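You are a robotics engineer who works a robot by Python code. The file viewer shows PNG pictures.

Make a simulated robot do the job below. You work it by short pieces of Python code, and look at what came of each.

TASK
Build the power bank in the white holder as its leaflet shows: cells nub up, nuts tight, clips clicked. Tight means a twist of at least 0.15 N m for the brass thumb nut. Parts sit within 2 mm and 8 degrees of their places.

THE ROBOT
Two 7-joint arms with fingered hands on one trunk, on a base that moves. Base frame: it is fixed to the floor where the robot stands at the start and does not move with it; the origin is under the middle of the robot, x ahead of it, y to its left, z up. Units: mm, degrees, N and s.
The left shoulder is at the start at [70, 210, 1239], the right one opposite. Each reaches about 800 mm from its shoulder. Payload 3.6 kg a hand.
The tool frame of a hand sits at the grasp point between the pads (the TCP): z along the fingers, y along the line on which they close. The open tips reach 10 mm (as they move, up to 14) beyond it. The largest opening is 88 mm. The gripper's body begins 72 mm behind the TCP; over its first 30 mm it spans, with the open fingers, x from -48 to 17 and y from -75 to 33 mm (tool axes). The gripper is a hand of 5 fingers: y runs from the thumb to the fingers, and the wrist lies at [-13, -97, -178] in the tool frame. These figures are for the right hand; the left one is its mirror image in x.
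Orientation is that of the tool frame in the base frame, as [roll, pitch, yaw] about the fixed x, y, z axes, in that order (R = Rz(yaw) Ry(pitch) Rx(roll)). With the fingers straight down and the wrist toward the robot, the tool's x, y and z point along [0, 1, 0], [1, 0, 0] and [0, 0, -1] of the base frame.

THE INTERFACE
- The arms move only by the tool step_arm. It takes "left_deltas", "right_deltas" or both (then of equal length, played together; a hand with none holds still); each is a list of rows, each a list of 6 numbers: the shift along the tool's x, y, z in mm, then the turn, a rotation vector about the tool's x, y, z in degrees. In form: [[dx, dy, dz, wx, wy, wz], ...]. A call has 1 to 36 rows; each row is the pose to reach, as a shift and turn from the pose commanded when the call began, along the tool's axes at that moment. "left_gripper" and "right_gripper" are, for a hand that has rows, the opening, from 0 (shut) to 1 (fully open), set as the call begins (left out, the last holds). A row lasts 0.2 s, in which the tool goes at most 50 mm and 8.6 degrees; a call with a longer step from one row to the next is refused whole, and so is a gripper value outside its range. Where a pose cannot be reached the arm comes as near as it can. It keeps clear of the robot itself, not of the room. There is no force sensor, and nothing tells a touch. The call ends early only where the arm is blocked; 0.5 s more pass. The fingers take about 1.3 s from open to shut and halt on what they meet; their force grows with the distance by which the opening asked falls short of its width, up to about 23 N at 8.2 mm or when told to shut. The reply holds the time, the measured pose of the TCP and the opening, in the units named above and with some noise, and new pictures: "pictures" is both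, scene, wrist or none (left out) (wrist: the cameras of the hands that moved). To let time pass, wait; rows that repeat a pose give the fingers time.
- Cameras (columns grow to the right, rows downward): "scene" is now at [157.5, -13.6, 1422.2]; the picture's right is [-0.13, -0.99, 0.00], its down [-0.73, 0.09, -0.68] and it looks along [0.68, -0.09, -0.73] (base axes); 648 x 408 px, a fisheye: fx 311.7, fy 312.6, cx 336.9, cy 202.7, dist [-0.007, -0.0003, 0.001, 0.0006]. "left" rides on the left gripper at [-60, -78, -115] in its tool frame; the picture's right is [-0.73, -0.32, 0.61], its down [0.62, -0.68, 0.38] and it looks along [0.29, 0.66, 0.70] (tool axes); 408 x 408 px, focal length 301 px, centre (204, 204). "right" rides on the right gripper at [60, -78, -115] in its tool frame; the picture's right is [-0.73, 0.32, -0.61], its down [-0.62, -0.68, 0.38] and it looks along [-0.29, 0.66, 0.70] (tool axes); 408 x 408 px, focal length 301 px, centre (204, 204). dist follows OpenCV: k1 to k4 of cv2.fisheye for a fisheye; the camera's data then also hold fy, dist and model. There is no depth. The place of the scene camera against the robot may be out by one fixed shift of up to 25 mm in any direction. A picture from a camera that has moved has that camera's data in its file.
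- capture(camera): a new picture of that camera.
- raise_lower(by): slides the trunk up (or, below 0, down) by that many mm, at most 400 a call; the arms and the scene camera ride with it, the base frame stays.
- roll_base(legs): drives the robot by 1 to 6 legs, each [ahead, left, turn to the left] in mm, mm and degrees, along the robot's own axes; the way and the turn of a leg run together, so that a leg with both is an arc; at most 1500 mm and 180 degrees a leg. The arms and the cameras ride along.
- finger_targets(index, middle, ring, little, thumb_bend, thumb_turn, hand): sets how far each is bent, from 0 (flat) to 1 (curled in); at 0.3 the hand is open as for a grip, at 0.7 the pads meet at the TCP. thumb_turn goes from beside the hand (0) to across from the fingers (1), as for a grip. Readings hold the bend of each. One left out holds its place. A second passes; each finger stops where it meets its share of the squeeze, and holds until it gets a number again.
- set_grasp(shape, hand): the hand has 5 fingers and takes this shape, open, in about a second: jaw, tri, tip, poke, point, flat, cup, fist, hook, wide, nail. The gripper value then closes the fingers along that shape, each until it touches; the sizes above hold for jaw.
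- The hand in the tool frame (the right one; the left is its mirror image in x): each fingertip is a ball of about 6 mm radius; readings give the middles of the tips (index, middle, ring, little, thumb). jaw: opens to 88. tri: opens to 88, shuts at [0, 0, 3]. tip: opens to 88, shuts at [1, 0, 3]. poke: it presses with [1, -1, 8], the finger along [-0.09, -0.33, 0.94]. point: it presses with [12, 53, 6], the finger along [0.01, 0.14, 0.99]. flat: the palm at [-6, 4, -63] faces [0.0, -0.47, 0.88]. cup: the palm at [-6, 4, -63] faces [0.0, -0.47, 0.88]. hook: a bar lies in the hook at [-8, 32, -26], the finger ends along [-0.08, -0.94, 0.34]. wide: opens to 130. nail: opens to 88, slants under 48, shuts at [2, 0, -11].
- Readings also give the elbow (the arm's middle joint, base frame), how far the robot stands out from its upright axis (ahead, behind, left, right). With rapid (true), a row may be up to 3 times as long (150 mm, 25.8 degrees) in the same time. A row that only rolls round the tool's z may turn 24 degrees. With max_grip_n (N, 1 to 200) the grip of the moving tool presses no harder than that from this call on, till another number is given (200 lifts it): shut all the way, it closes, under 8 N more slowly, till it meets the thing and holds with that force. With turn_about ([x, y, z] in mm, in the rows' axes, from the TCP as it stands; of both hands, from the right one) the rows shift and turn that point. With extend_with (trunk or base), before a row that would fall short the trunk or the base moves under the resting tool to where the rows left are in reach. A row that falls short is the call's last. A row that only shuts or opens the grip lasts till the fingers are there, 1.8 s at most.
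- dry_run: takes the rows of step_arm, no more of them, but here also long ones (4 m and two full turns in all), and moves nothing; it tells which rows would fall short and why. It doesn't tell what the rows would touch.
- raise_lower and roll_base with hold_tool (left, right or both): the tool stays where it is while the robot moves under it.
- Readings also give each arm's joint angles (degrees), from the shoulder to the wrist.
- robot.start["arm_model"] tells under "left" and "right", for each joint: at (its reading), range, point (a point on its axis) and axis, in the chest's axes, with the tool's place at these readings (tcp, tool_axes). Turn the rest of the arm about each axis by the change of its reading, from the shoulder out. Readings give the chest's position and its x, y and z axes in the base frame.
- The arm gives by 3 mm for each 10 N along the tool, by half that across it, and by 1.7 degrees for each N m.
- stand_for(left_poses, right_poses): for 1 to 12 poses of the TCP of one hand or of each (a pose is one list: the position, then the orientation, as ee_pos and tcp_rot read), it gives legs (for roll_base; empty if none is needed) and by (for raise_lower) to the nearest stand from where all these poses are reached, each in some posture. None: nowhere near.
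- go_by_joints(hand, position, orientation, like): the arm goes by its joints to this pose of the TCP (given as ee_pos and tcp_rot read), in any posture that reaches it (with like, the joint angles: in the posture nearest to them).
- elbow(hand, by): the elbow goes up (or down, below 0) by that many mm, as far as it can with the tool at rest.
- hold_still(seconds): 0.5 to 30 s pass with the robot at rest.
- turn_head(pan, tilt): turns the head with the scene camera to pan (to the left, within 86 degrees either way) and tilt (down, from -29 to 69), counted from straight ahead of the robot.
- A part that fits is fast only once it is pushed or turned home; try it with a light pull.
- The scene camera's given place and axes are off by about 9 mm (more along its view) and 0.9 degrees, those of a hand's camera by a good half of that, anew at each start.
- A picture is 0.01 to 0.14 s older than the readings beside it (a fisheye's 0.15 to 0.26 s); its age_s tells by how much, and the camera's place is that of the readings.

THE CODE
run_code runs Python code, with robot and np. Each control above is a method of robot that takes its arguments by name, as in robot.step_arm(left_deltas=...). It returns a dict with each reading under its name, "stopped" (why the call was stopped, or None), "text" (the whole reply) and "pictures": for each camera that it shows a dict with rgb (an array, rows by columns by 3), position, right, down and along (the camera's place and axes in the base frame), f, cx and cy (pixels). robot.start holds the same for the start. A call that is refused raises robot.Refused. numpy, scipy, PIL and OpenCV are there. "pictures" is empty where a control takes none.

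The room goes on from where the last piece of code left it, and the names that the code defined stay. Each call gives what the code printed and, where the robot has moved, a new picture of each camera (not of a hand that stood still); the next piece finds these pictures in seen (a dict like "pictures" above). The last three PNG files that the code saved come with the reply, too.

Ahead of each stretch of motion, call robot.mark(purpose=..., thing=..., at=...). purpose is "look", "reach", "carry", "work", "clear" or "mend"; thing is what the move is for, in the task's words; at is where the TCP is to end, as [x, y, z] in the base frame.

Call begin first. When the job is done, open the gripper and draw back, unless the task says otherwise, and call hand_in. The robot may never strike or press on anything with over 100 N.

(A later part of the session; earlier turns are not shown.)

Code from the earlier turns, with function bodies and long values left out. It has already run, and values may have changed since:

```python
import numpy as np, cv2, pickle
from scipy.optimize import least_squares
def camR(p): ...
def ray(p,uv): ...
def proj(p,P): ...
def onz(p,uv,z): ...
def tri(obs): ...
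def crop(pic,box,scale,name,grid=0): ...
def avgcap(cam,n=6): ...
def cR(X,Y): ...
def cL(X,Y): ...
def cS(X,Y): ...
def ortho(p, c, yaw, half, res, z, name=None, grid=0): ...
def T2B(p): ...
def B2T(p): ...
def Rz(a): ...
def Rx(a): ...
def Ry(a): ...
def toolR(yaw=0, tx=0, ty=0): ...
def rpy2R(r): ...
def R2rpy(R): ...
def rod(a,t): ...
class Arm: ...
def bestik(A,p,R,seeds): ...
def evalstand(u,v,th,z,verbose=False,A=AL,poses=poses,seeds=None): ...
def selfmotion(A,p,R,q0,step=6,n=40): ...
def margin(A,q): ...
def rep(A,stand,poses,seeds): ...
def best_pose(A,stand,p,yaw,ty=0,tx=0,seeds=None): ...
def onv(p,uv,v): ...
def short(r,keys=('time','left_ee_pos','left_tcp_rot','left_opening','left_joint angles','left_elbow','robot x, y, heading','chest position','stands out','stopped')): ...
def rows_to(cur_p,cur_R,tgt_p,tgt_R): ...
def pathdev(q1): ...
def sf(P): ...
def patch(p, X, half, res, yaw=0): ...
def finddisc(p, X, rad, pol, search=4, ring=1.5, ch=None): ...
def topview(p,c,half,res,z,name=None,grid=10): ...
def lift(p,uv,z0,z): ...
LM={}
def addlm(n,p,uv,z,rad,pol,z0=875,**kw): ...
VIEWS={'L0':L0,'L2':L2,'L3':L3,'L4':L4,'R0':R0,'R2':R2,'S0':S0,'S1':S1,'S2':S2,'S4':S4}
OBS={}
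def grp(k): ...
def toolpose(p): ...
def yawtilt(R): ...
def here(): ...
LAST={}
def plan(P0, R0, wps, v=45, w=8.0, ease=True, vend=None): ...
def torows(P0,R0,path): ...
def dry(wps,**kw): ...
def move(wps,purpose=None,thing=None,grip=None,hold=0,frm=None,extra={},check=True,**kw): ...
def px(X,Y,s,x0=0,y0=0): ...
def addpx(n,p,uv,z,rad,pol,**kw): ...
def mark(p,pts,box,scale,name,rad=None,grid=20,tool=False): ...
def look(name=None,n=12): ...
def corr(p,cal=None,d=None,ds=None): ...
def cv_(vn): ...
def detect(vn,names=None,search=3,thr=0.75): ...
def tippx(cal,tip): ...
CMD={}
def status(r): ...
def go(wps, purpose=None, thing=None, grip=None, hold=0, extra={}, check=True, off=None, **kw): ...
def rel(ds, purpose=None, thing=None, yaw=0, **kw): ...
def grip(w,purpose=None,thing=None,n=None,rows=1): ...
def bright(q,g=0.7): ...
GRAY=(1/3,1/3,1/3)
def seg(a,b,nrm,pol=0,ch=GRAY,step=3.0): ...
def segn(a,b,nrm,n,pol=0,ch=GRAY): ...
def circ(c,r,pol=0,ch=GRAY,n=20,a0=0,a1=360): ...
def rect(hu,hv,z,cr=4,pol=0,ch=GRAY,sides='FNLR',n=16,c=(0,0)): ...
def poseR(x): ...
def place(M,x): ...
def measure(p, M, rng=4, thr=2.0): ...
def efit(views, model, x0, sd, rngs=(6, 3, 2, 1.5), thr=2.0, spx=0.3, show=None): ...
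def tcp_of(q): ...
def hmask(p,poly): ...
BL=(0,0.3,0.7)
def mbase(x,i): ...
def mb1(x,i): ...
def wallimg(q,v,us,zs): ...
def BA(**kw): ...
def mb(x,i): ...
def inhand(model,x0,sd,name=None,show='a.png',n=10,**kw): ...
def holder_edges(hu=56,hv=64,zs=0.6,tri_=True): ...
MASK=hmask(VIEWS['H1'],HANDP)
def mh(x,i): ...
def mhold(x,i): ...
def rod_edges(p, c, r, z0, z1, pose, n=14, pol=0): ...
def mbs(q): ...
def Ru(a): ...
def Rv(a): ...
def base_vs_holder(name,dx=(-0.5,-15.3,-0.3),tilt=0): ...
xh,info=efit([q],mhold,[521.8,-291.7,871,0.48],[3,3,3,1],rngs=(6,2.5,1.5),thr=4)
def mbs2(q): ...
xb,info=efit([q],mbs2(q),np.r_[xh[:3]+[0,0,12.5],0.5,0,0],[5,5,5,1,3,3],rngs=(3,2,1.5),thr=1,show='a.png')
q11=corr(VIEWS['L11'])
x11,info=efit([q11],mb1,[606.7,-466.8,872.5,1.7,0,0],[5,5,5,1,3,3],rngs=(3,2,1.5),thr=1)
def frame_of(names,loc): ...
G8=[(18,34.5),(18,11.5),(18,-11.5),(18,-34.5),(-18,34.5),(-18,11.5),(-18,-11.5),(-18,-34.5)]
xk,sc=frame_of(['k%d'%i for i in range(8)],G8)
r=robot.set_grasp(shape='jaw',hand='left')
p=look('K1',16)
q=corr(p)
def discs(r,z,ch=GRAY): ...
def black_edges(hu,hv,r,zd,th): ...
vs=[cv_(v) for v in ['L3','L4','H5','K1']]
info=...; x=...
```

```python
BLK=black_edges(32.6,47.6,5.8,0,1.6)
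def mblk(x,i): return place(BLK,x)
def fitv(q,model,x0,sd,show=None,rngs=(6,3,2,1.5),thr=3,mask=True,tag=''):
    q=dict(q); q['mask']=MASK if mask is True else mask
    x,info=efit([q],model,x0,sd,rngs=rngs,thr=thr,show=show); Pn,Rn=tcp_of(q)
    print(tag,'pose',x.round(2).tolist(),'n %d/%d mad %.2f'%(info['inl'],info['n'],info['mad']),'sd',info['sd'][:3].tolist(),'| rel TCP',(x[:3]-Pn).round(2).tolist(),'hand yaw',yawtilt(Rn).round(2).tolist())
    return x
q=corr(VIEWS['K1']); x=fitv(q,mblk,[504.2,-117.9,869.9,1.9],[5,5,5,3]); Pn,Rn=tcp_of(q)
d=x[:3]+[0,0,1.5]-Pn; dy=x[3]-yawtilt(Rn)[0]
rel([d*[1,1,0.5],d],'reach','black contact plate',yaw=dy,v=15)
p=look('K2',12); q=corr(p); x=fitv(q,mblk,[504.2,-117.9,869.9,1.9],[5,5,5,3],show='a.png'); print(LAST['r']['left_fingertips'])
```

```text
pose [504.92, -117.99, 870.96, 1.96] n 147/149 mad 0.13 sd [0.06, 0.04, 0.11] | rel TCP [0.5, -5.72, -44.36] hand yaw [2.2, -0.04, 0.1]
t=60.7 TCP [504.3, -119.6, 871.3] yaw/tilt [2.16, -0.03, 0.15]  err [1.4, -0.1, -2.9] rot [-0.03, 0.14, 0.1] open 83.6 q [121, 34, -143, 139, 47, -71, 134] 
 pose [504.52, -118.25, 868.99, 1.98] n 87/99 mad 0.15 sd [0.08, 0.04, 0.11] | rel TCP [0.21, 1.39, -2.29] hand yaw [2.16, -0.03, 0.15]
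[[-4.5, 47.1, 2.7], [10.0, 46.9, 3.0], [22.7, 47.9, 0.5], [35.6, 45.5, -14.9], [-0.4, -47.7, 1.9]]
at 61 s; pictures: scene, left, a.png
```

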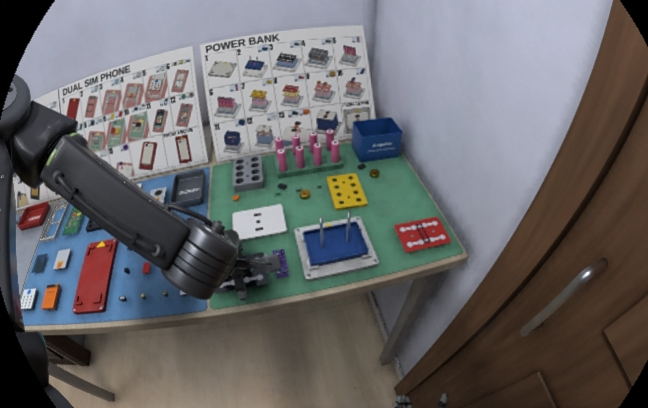

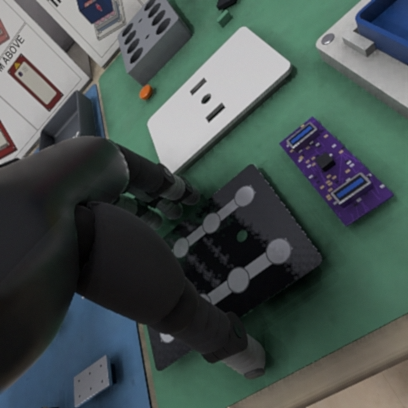

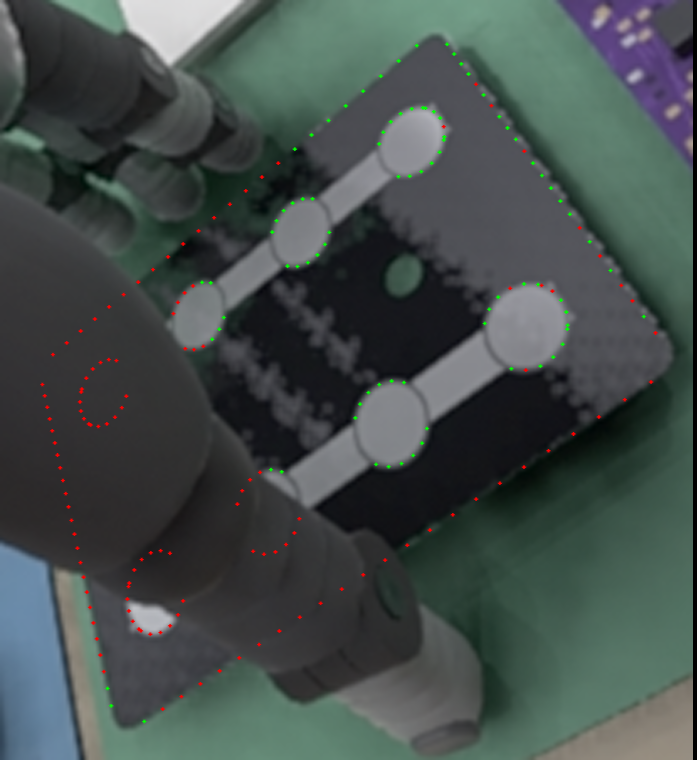

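```python
rel([(0,0.8,-0.8)],'reach','black contact plate',grip=0,hold=5,extra={'max_grip_n':10}); print(LAST['r']['left_fingertips'])
p=look('K3',12); q=corr(p); x=fitv(q,mblk,np.r_[tcp_of(q)[0]+[0,0.5,-1.5],2,0,0],[5,5,5,3,3,3],show='a.png')
```

```text
t=62.5 TCP [504.9, -117.4, 870.9] yaw/tilt [2.22, -0.14, -0.28]  err [2.0, 1.4, -2.4] rot [-0.13, -0.29, 0.15] open 64.9 q [121, 34, -143, 139, 46, -71, 135] 
[[-5.1, 31.3, 3.1], [8.7, 33.3, 3.8], [23.3, 26.2, -0.2], [35.8, 25.1, -11.2], [-0.6, -49.6, 2.4]]
 pose [500.11, -116.87, 871.0, 4.27, 1.44, 2.08] n 27/34 mad 0.24 sd [0.23, 0.12, 0.24] | rel TCP [-4.82, 0.52, 0.06] hand yaw [2.22, -0.14, -0.28]
at 62 s; pictures: scene, left, a.png
```

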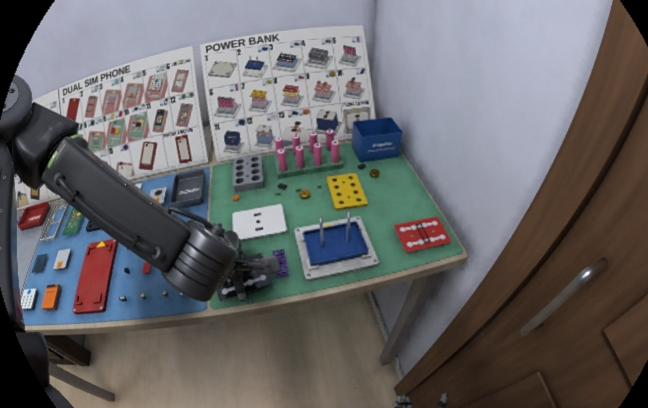

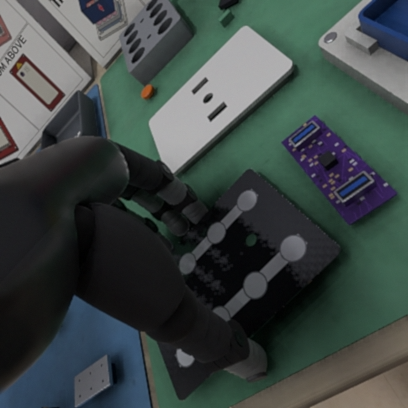

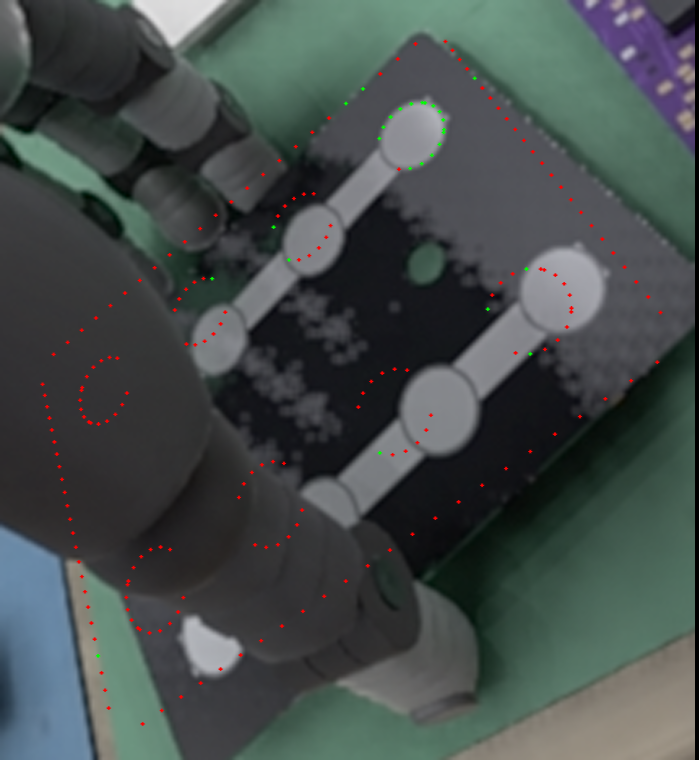

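```python
def pnp(q,loc,uv,x0,sd):
    loc=np.array(loc,float); uv=np.array(uv,float); x0=np.array(x0,float); sd=np.array(sd,float); fr=sd>0
    def f(y):
        x=x0.copy(); x[fr]=y; return np.r_[((proj(q,T2B(loc@poseR(x).T+x[:3]))-uv)/0.7).ravel(),(y-x0[fr])/sd[fr]]
    s=least_squares(f,x0[fr]); x=x0.copy(); x[fr]=s.x; return x,np.abs(s.fun[:2*len(uv)]*0.7).max()
x0,e=pnp(q,[(18,-34.5,0),(18,-11.5,0),(-18,-34.5,0),(-18,-11.5,0),(18,11.5,0)],[(247,200),(217,233),(293,248),(255,286),(188,264)],[498,-118,870,10,0,0],[9,9,5,9,5,5]); print(x0,e)
x=fitv(q,mblk,x0,[5,5,5,3,3,3],show='a.png')
```

```text
[ 494.74507009 -120.59764745  870.09786932   11.48428867   -1.69100866    1.0973291 ] 0.23663702238229692
 pose [496.02, -119.85, 869.18, 11.72, -0.23, 0.07] n 96/106 mad 0.18 sd [0.07, 0.04, 0.1] | rel TCP [-8.91, -2.46, -1.76] hand yaw [2.22, -0.14, -0.28]
at 62 s; pictures: a.png
```

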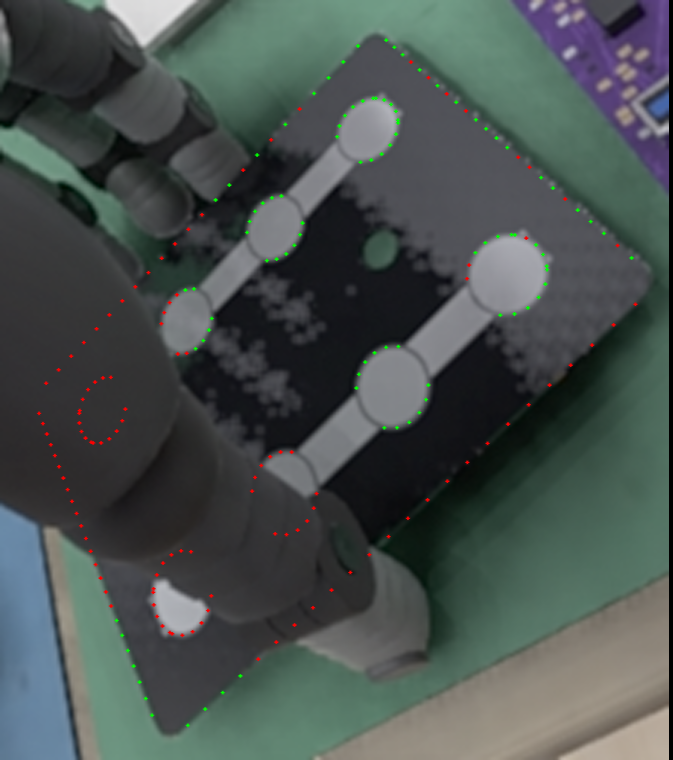

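```python
grip(82,'mend','black contact plate')
tgt=CMD['P']+CMD['off']
dry_=robot.dry_run(left_deltas=torows(CMD['P'],CMD['R'],plan(CMD['P'],CMD['R'],[(CMD['P']+[-8.9,-2.5,2.2],Rz(9.5)@CMD['R'])]))); print(dry_['text'][:250])
go([(tgt+[-1,0,3],Rz(1)@CMD['R']),(tgt+[-8.7,-2.5,2.6],Rz(9)@CMD['R'])],'mend','black contact plate',w=4,v=6)
p=look('K4',12); q=corr(p); x=fitv(q,mblk,np.r_[tcp_of(q)[0]+[0,0,-3.5],11.7],[5,5,5,3]); print(LAST['r']['left_fingertips'])
```

```text
t=63.8 TCP [504.1, -117.2, 870.1] yaw/tilt [2.23, -0.07, -0.11]  err [1.2, 1.6, -3.2] rot [-0.06, -0.12, 0.17] open 81.4 q [121, 34, -143, 139, 46, -71, 135] 
   tips [-5.3, 46.8, 2.8] [0.1, -48.1, 1.8] bend [0.33, 0.29, 0.33, 0.33, 0.33, 0.97]
every row is in reach
left fingertips at the last pose, as now bent (base frame): [[550.0, 58.0, 870.0], [548.0, 73.0, 869.0], [537.0, 83.0, 872.0], [529.0, 93.0, 887.0], [465.0, 15.0, 870.0]]
t=65.0 TCP [494.4, -119.9, 872.1] yaw/tilt [10.68, -0.02, 0.0]  err [0.2, 1.4, -3.9] rot [-0.02, 0.0, -0.38] open 79.8 q [119, 31, -139, 139, 52, -77, 142] 
 pose [498.16, -119.49, 869.37, 9.95] n 90/96 mad 0.18 sd [0.09, 0.05, 0.13] | rel TCP [3.78, 0.41, -2.7] hand yaw [10.68, -0.02, 0.0]
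[[-5.3, 46.8, 2.8], [8.8, 46.5, 3.5], [22.7, 48.1, -0.1], [36.5, 45.4, -15.0], [0.1, -48.1, 1.8]]
at 65 s; pictures: scene, left
```

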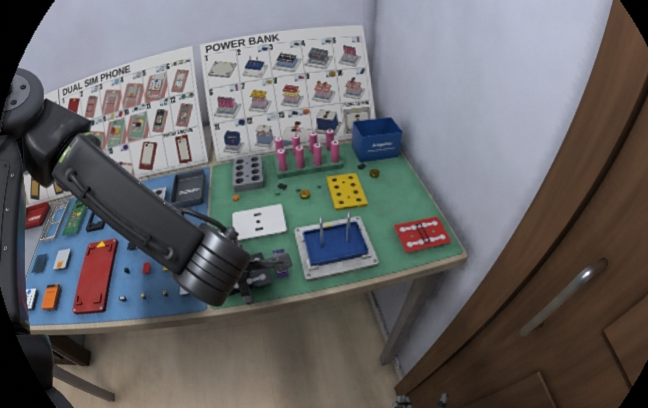

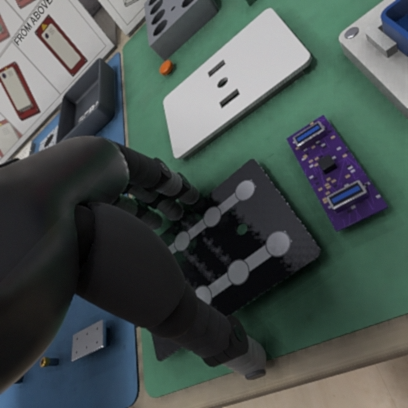

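```python
rel([(3.5,0.6,0.9)],'mend','black contact plate',yaw=-0.5)
p=look('K5',8); q=corr(p); x=fitv(q,mblk,np.r_[tcp_of(q)[0]+[0,0,-3.5],10],[5,5,5,3])
dz=x[2]-tcp_of(q)[0][2]
if -4.6<dz<-3.1:
    grip(0,'reach','black contact plate',n=14); print(LAST['r']['left_fingertips'])
    p=look('K6',12); q=corr(p); x=fitv(q,mblk,np.r_[x,0,0],[5,5,5,3,3,3],show='a.png')
```

```text
t=65.7 TCP [497.8, -119.5, 874.0] yaw/tilt [10.75, 0.06, -0.12]  err [0.1, 1.1, -2.8] rot [0.08, -0.1, 0.19] open 79.8 q [119, 32, -139, 139, 53, -77, 141] 
 pose [498.49, -119.38, 870.61, 9.91] n 95/104 mad 0.25 sd [0.08, 0.05, 0.12] | rel TCP [0.69, 0.15, -3.41] hand yaw [10.75, 0.06, -0.12]
t=67.2 TCP [497.7, -120.8, 874.2] yaw/tilt [10.75, -0.07, -0.11]  err [0.0, -0.2, -2.7] rot [-0.05, -0.12, 0.19] open 60.8 q [119, 32, -139, 139, 53, -77, 141] 
   tips [-4.4, 35.5, 3.2] [-1.6, -38.3, 3.0] bend [0.43, 0.43, 0.45, 0.48, 0.42, 0.99]
[[-4.4, 35.5, 3.2], [9.4, 35.9, 2.6], [22.9, 32.4, -0.1], [35.9, 32.1, -10.2], [-1.6, -38.3, 3.0]]
 pose [496.36, -121.24, 869.8, 12.13, -0.01, -0.1] n 91/107 mad 0.17 sd [0.09, 0.06, 0.13] | rel TCP [-1.35, -0.42, -4.37] hand yaw [10.75, -0.07, -0.11]
at 67 s; pictures: scene, left, a.png
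```

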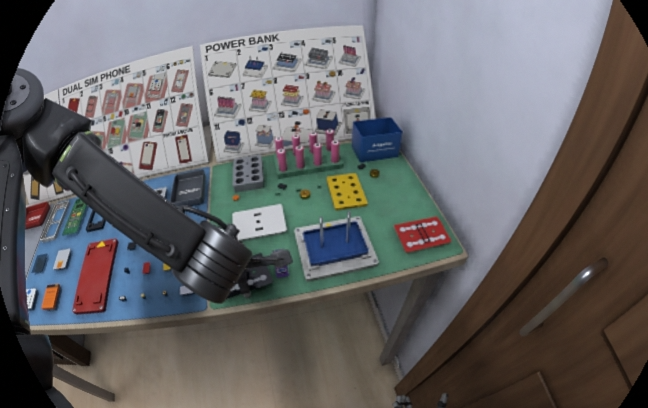

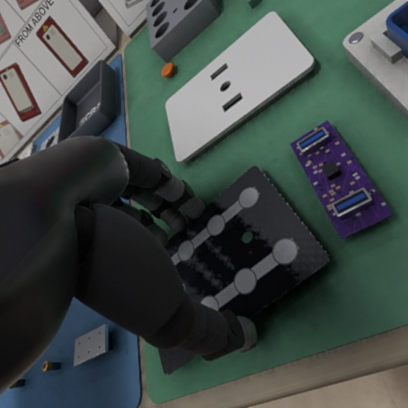

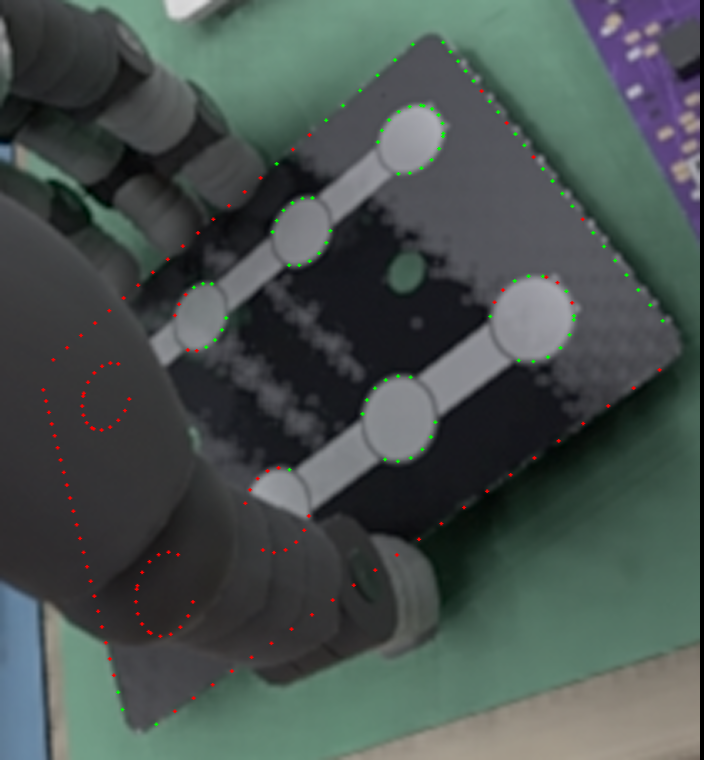

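```python
rel([(0,0,12)],'carry','black contact plate',v=6)
p=look('K7',12); q=corr(p); x=fitv(q,mblk,np.r_[tcp_of(q)[0]+[-1.35,-.4,-4.4],12,0,0],[5,5,5,3,5,5],show='a.png'); print(LAST['r']['left_fingertips'])
```

```text
t=68.5 TCP [498.6, -119.2, 885.4] yaw/tilt [10.63, -0.07, -0.01]  err [0.9, 1.5, -3.4] rot [-0.07, -0.03, 0.07] open 49.4 q [121, 33, -138, 140, 55, -77, 140] 
 pose [497.71, -119.05, 876.82, 11.8, -0.04, 0.59] n 106/115 mad 0.15 sd [0.09, 0.06, 0.15] | rel TCP [-0.87, 0.13, -8.63] hand yaw [10.63, -0.07, -0.01]
[[-4.8, 29.8, 4.5], [10.3, 32.7, 3.5], [22.9, 24.8, 0.6], [35.7, 28.4, -10.4], [-0.2, -30.4, 2.7]]
at 69 s; pictures: scene, left, a.png
```

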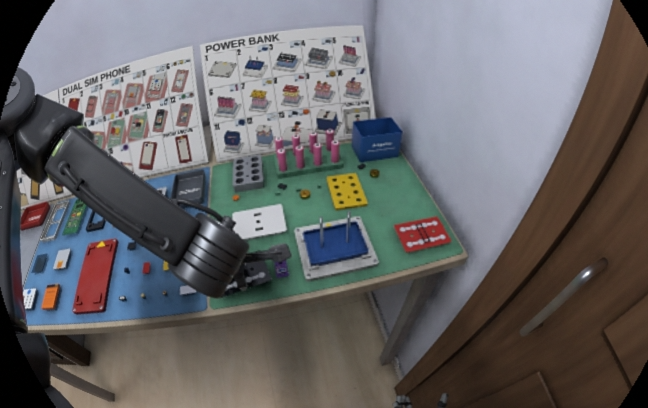

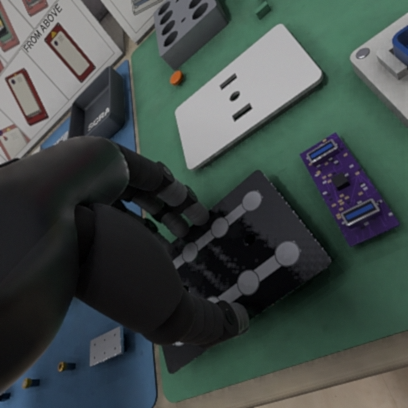

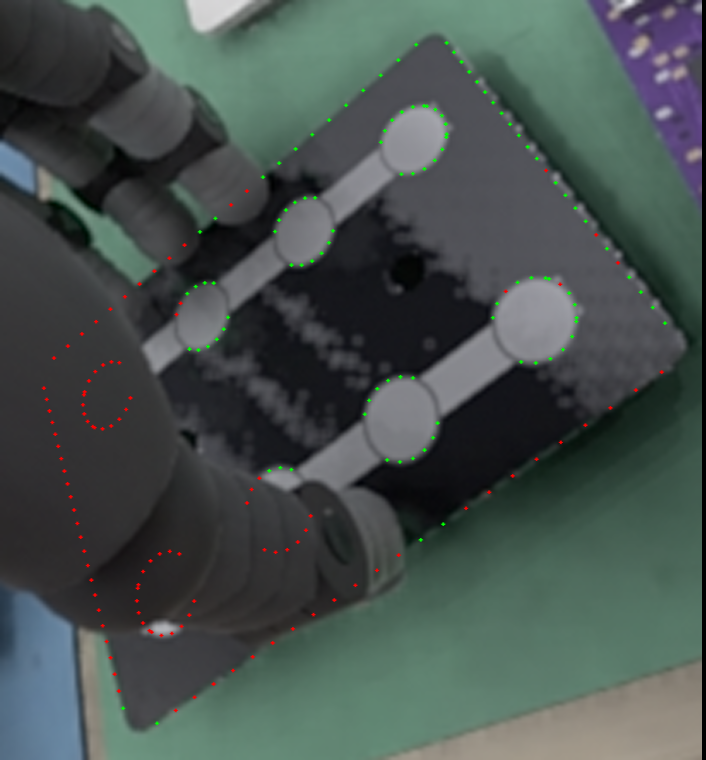

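```python
p=look('K8',12); q=corr(p); x=fitv(q,mblk,np.r_[tcp_of(q)[0]+[-1,0,-9],12,0,0],[9,9,9,3,5,5])
print(np.abs(p['rgb']-VIEWS['K7']['rgb']).mean(), robot.dry_run(left_deltas=[[0]*6])['text'])
crop(bright(q,0.5),(140,150,350,390),4,'a.png',20)
S,_=avgcap('scene',4); crop(bright(S,0.6),(190,230,310,320),7,'b.png',20);
```

```text
pose [497.71, -119.04, 876.81, 11.8, -0.02, 0.57] n 105/115 mad 0.16 sd [0.09, 0.06, 0.15] | rel TCP [-0.87, 0.14, -8.63] hand yaw [10.63, -0.07, -0.01]
0.30392757 every row is in reach
left fingertips at the last pose, as now bent (base frame): [[539.0, 51.0, 882.0], [533.0, 65.0, 883.0], [521.0, 73.0, 886.0], [517.0, 86.0, 896.0], [483.0, 26.0, 883.0]]
at 69 s; pictures: scene, a.png, b.png
```

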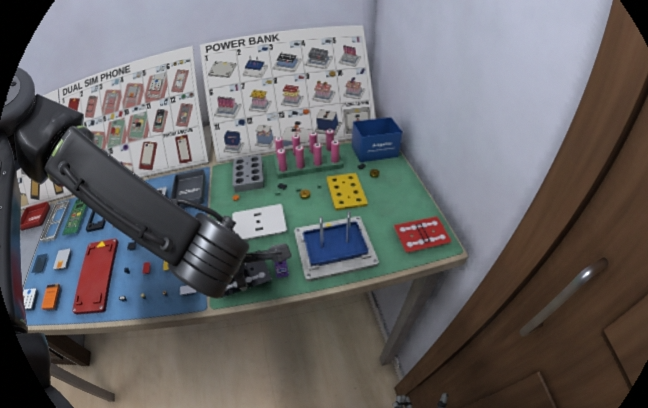

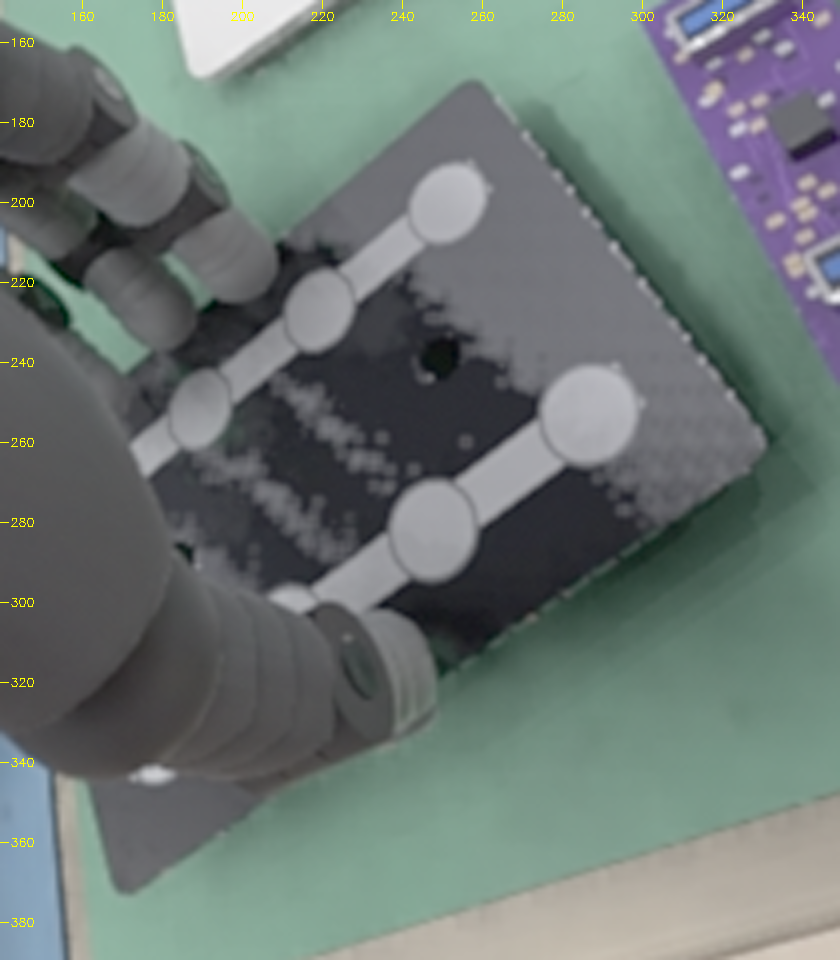

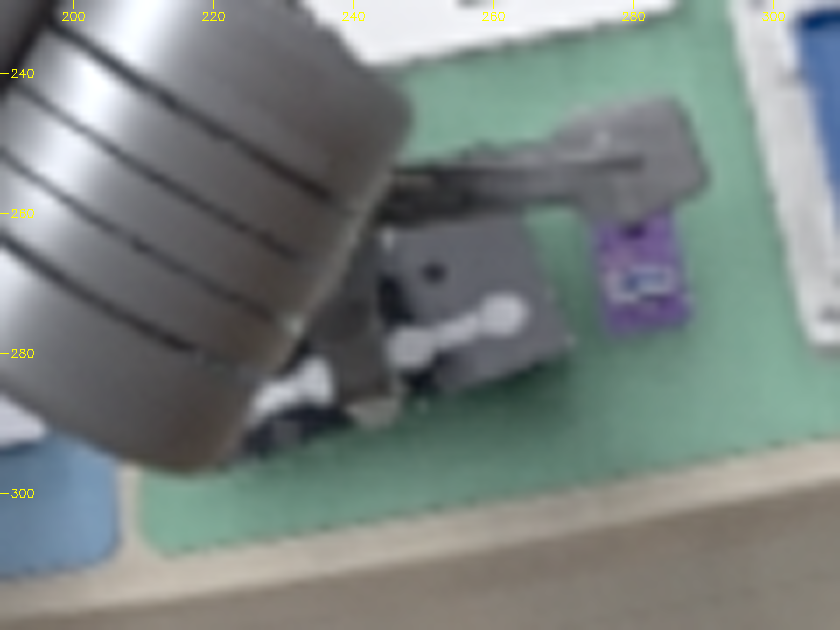

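```python
r=robot.hold_still(seconds=2); status(r); print(r['left_fingertips'],r['left_bend'])
p=look('K9',12); q=corr(p); x=fitv(q,mblk,np.r_[tcp_of(q)[0]+[-1,0,-9],12,0,0],[9,9,9,3,5,5])
```

```text
t=70.5 TCP [498.4, -119.2, 885.4] yaw/tilt [10.63, -0.06, -0.01]  err [0.7, 1.4, -3.5] rot [-0.06, -0.02, 0.07] open 48.2 q [121, 33, -138, 140, 55, -77, 140] 
[[-4.8, 31.1, 3.6], [8.2, 32.6, 3.1], [22.2, 23.9, 0.0], [35.7, 28.4, -10.4], [-0.2, -30.4, 2.7]] [0.48, 0.46, 0.54, 0.52, 0.49, 1.0]
 pose [497.74, -118.97, 876.95, 11.5, -1.24, 0.52] n 100/115 mad 0.17 sd [0.09, 0.06, 0.16] | rel TCP [-0.71, 0.25, -8.4] hand yaw [10.63, -0.06, -0.01]
at 71 s; pictures: scene
```

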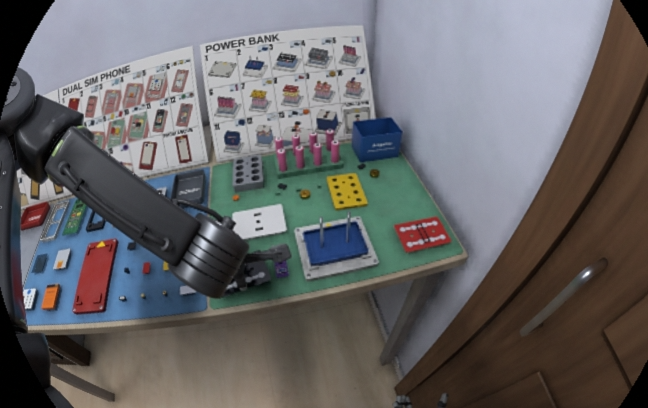

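```python
HX=np.array([521.4,-291.7,871.0,0.5])
CMD['off']=np.array([0.0,1.5,-3.0])
go([((502,-128,925),toolR(8),18),((515,-200,970),toolR(2),28),((522,-292,973),toolR(-0.4),28)],'carry','black contact plate')
def holderfit(q,show=None,rngs=(7,3,2,1.5),mask=True): return fitv(q,mhold,HX,[4,4,4,1],show=show,rngs=rngs,thr=4,mask=mask,tag='holder')
p=look('K10',12); q=corr(p); print(detect('K10',search=5)); xh=holderfit(q,show='b.png'); x=fitv(q,mblk,np.r_[tcp_of(q)[0]+[-0.7,0,-8.5],0.5,0,0],[9,9,9,3,5,5],show='a.png'); print(LAST['r']['left_fingertips'])
```

```text
t=73.5 TCP [521.4, -292.1, 972.5] yaw/tilt [-0.14, -0.4, -0.17]  err [-0.6, 1.4, -3.5] rot [-0.4, -0.17, 0.26] open 48.1 q [125, 11, -121, 113, 78, -72, 119] 
['y0', 'y1', 'y2', 'y4', 'y5', 'y6', 'y7', 'ys0', 'ys1', 'c1', 'c2', 'c3', 'c4', 'c5', 'c6', 'c7', 'nA']
holder pose [522.0, -290.85, 871.57, 0.51] n 84/90 mad 0.10 sd [0.04, 0.04, 0.15] | rel TCP [0.64, 1.29, -100.95] hand yaw [-0.14, -0.4, -0.17]
 pose [520.77, -291.87, 964.35, 0.51, -1.51, 0.56] n 104/118 mad 0.16 sd [0.1, 0.05, 0.15] | rel TCP [-0.59, 0.26, -8.17] hand yaw [-0.14, -0.4, -0.17]
[[-4.8, 29.7, 3.2], [8.2, 32.6, 3.1], [22.2, 23.9, 0.0], [35.7, 28.4, -10.4], [-0.2, -30.4, 2.7]]
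at 74 s; pictures: scene, left, b.png, a.png
```

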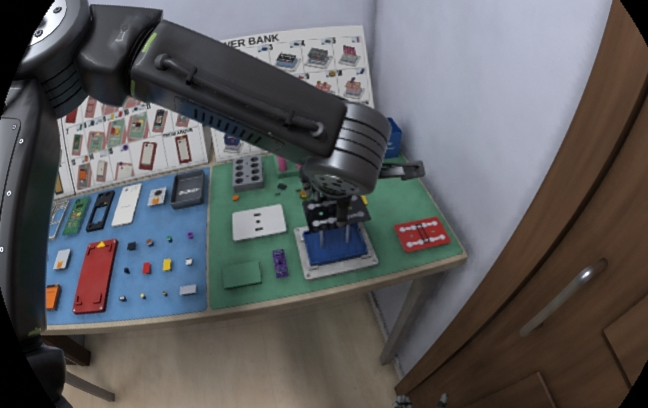

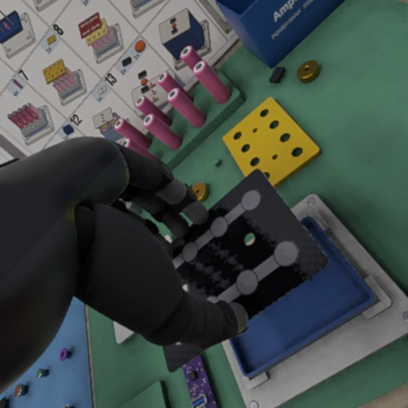

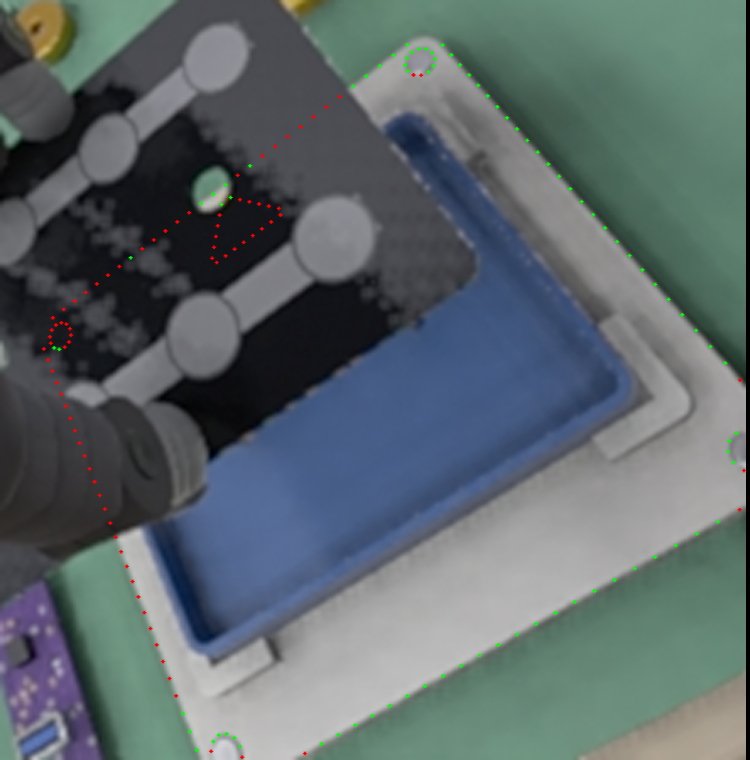

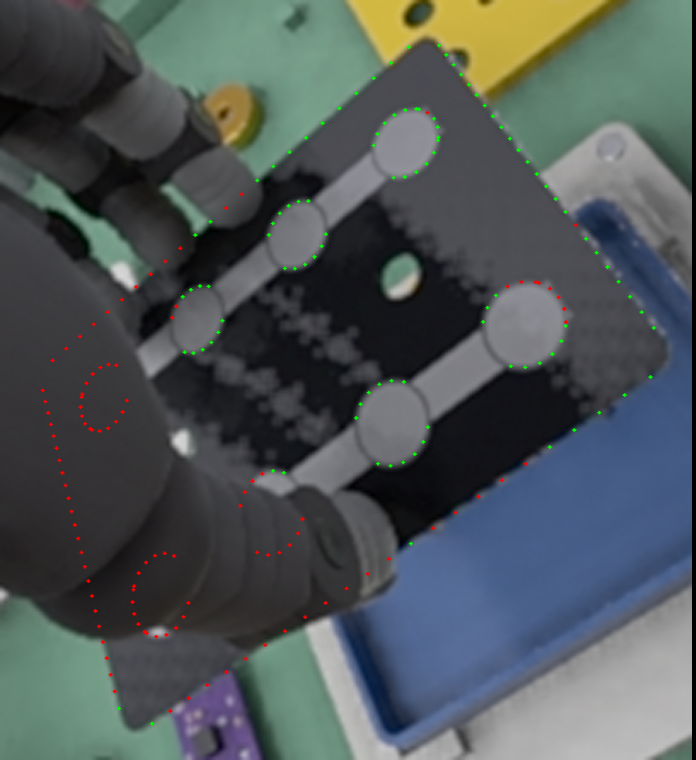

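```python
BOFF=np.array([-0.3,-0.1,0])
go([(CMD['P']+CMD['off']+[0.9,0.7,-7.5],Ru(1.4)@Rv(-0.4)@CMD['R'])],'carry','black contact plate',v=6)
def over_studs(name,model,relz,show='a.png',n=12,box=(215,205,285,275),x0=None):
    p=look(name,n); q=corr(p); xh=holderfit(q); x=fitv(q,model,np.r_[tcp_of(q)[0]+[-0.5,0,relz],0.5,0,0] if x0 is None else np.r_[tcp_of(q)[0]+x0[:3],x0[3:]],[9,9,9,3,5,5],tag='part')
    d=x[:4]-xh-np.r_[BOFF,0]; print('part - studs centre',d.round(2),'top over stud tips %.1f'%(d[2]-81))
    st=[xh[:3]+BOFF+Rz(xh[3])@[0,s_*23,81] for s_ in (1,-1)]; ho=[x[:3]+poseR(x)@[0,s_*23,0] for s_ in (1,-1)]
    if show: mark(bright(q),st+ho,box,8,show,rad=2.5,grid=10)
    return x,xh,q
x,xh,q=over_studs('K11',mblk,-8.3,box=(170,215,275,305))
```

```text
t=74.4 TCP [523.0, -290.5, 966.5] yaw/tilt [-0.67, 1.02, -0.49]  err [0.1, 2.3, -2.0] rot [-0.38, -0.1, -0.26] open 48.1 q [124, 10, -122, 112, 78, -72, 119] 
holder pose [522.11, -290.72, 872.14, 0.41] n 75/87 mad 0.12 sd [0.04, 0.04, 0.13] | rel TCP [-0.93, -0.22, -94.32] hand yaw [-0.67, 1.02, -0.49]
part pose [522.6, -289.97, 958.17, 0.02, -0.01, 0.15] n 109/118 mad 0.18 sd [0.09, 0.05, 0.14] | rel TCP [-0.45, 0.53, -8.29] hand yaw [-0.67, 1.02, -0.49]
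part - studs centre [ 0.79  0.85 86.03 -0.39] top over stud tips 5.0
at 74 s; pictures: scene, left, a.png
```

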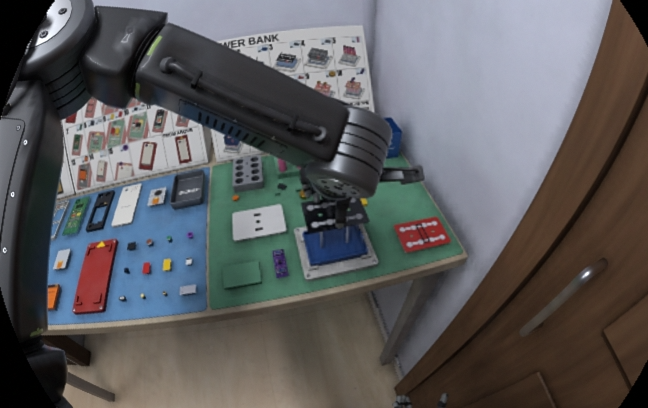

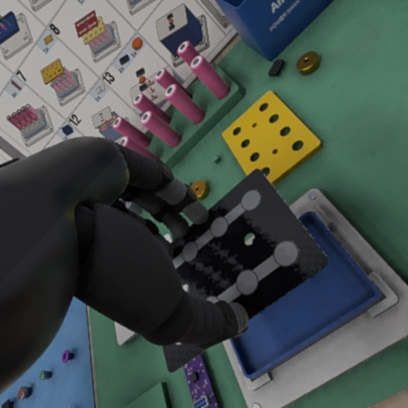

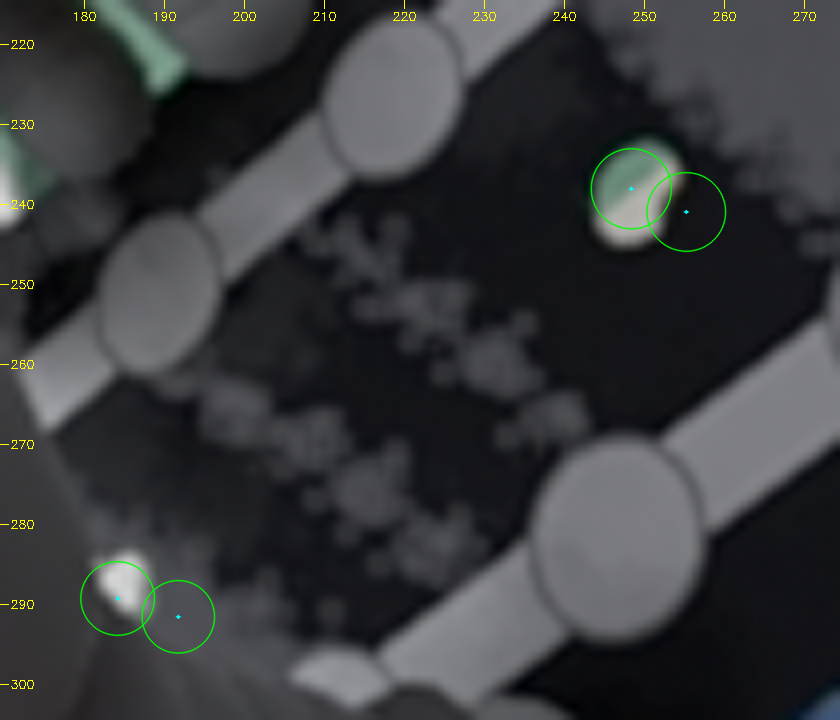

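```python
rel([(-0.7,-0.7,-1.5),(-0.7,-0.7,-6.5)],'carry','black contact plate',yaw=0.35,v=3)
x,xh,q=over_studs('K12',mblk,-8.3,box=(170,215,275,305))
```

```text
t=75.5 TCP [522.4, -290.9, 959.3] yaw/tilt [-0.06, 1.13, -0.4]  err [0.2, 2.6, -2.7] rot [-0.27, -0.01, -0.01] open 48.1 q [124, 10, -122, 112, 78, -72, 120] 
holder pose [522.62, -290.36, 870.59, 0.43] n 75/81 mad 0.09 sd [0.04, 0.04, 0.13] | rel TCP [0.25, 0.5, -88.67] hand yaw [-0.06, 1.13, -0.4]
part pose [521.91, -290.34, 950.96, 0.58, 0.06, 0.26] n 108/118 mad 0.17 sd [0.09, 0.05, 0.14] | rel TCP [-0.46, 0.52, -8.3] hand yaw [-0.06, 1.13, -0.4]
part - studs centre [-0.41  0.13 80.37  0.15] top over stud tips -0.6
at 75 s; pictures: scene, left, a.png
```

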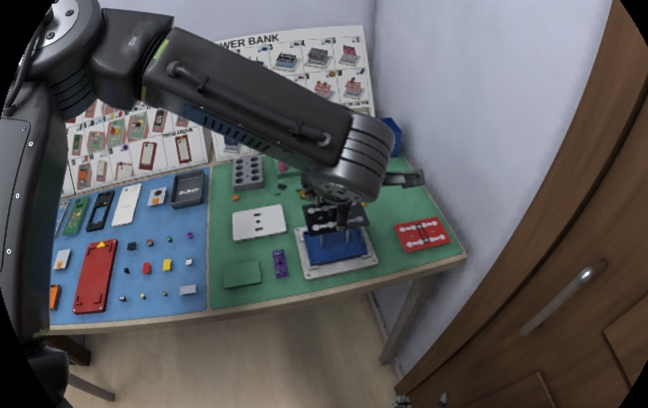

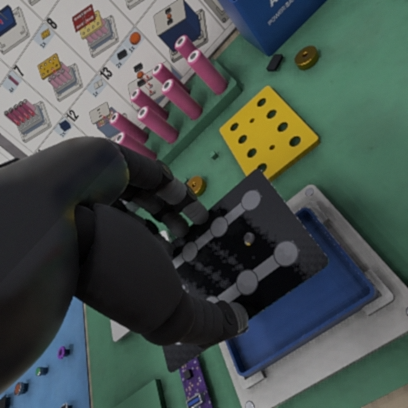

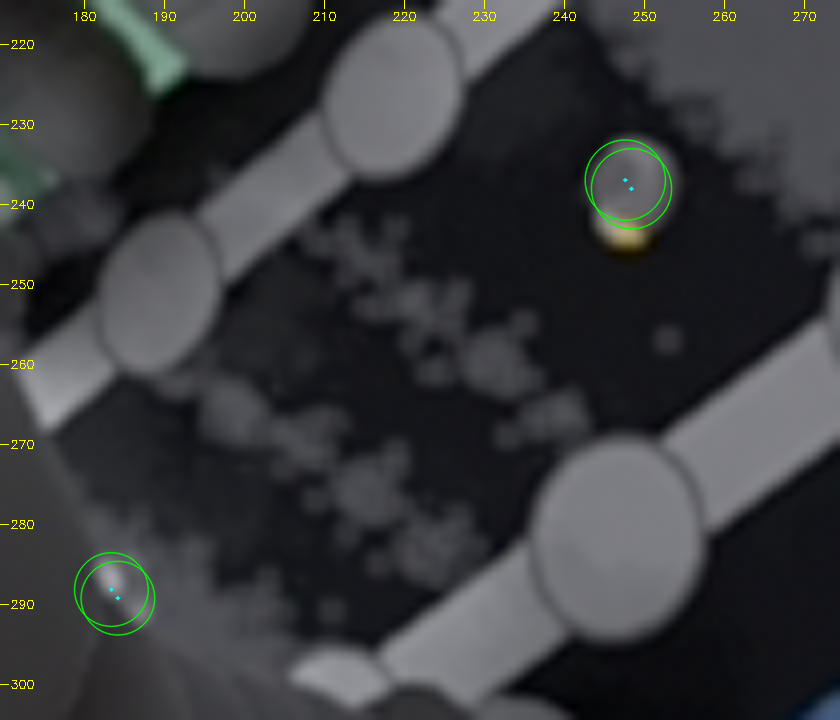

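```python
rel([(0.4,-0.3,-6),(0.4,-0.3,-30),(0.4,-0.3,-60)],'carry','black contact plate',v=10)
x,xh,q=over_studs('K13',mblk,-8.3,box=(150,150,350,380),show=None); crop(bright(q,0.7),(130,110,408,408),3,'a.png',20);
```

```text
t=77.5 TCP [523.3, -294.0, 898.9] yaw/tilt [-0.03, 1.23, -0.41]  err [0.7, -0.2, -3.1] rot [-0.18, -0.02, 0.02] open 47.9 q [117, 7, -127, 111, 70, -70, 126] 
holder pose [523.0, -292.37, 870.64, 0.45] n 91/100 mad 0.10 sd [0.03, 0.03, 0.07] | rel TCP [-0.28, 1.6, -28.23] hand yaw [-0.03, 1.23, -0.41]
part pose [522.93, -292.97, 890.34, 0.09, 1.26, 0.01] n 91/103 mad 0.17 sd [0.1, 0.05, 0.15] | rel TCP [-0.35, 1.01, -8.53] hand yaw [-0.03, 1.23, -0.41]
part - studs centre [ 0.23 -0.5  19.7  -0.36] top over stud tips -61.3
at 77 s; pictures: scene, left, a.png
```

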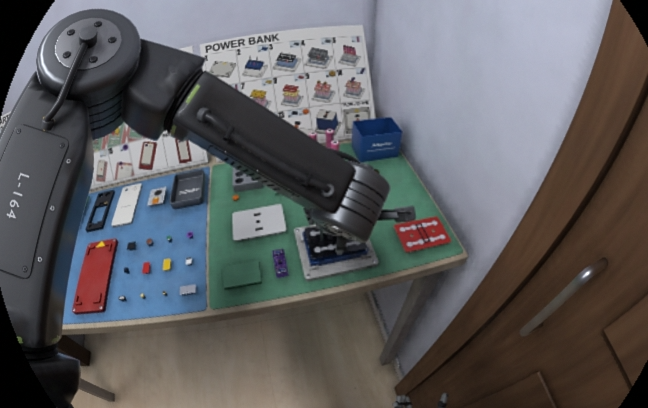

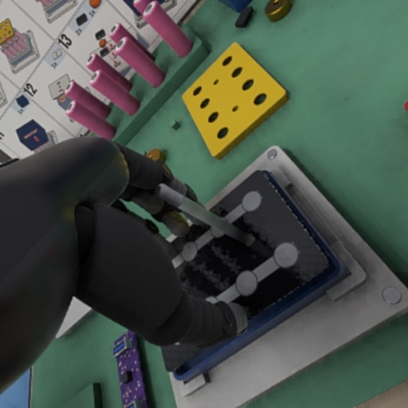

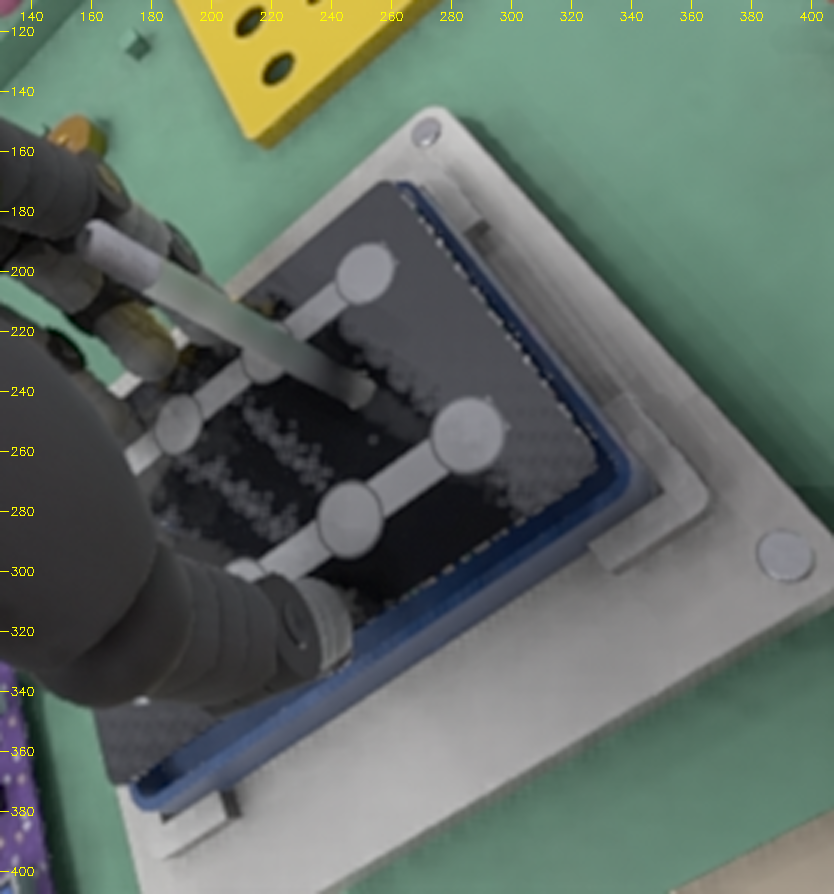

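```python
rel([(0,0.3,-3)],'carry','black contact plate',v=4)
grip(76,'clear','black contact plate')
x,xh,q=over_studs('K14',mblk,-19.5,show=None); crop(bright(q,0.7),(130,110,408,408),3,'a.png',20);
```

```text
t=78.0 TCP [523.1, -291.8, 895.5] yaw/tilt [0.0, 1.17, -0.3]  err [0.5, 1.7, -3.5] rot [-0.23, 0.09, 0.06] open 47.9 q [116, 7, -127, 111, 70, -70, 126] 
t=79.1 TCP [523.1, -291.7, 895.5] yaw/tilt [-0.0, 1.18, -0.33]  err [0.5, 1.8, -3.5] rot [-0.22, 0.06, 0.06] open 75.4 q [116, 7, -127, 111, 70, -70, 126] 
   tips [-5.1, 44.0, 2.9] [-1.2, -43.7, 2.1] bend [0.35, 0.35, 0.36, 0.36, 0.36, 0.98]
holder pose [522.61, -290.55, 870.04, 0.47] n 87/94 mad 0.07 sd [0.03, 0.02, 0.07] | rel TCP [-0.48, 1.16, -25.47] hand yaw [-0.0, 1.18, -0.33]
part pose [522.05, -290.68, 875.05, 0.93, -0.05, -0.04] n 105/112 mad 0.16 sd [0.12, 0.05, 0.21] | rel TCP [-1.04, 1.03, -20.46] hand yaw [-0.0, 1.18, -0.33]
part - studs centre [-0.26 -0.03  5.01  0.46] top over stud tips -76.0
at 79 s; pictures: scene, left, a.png
```

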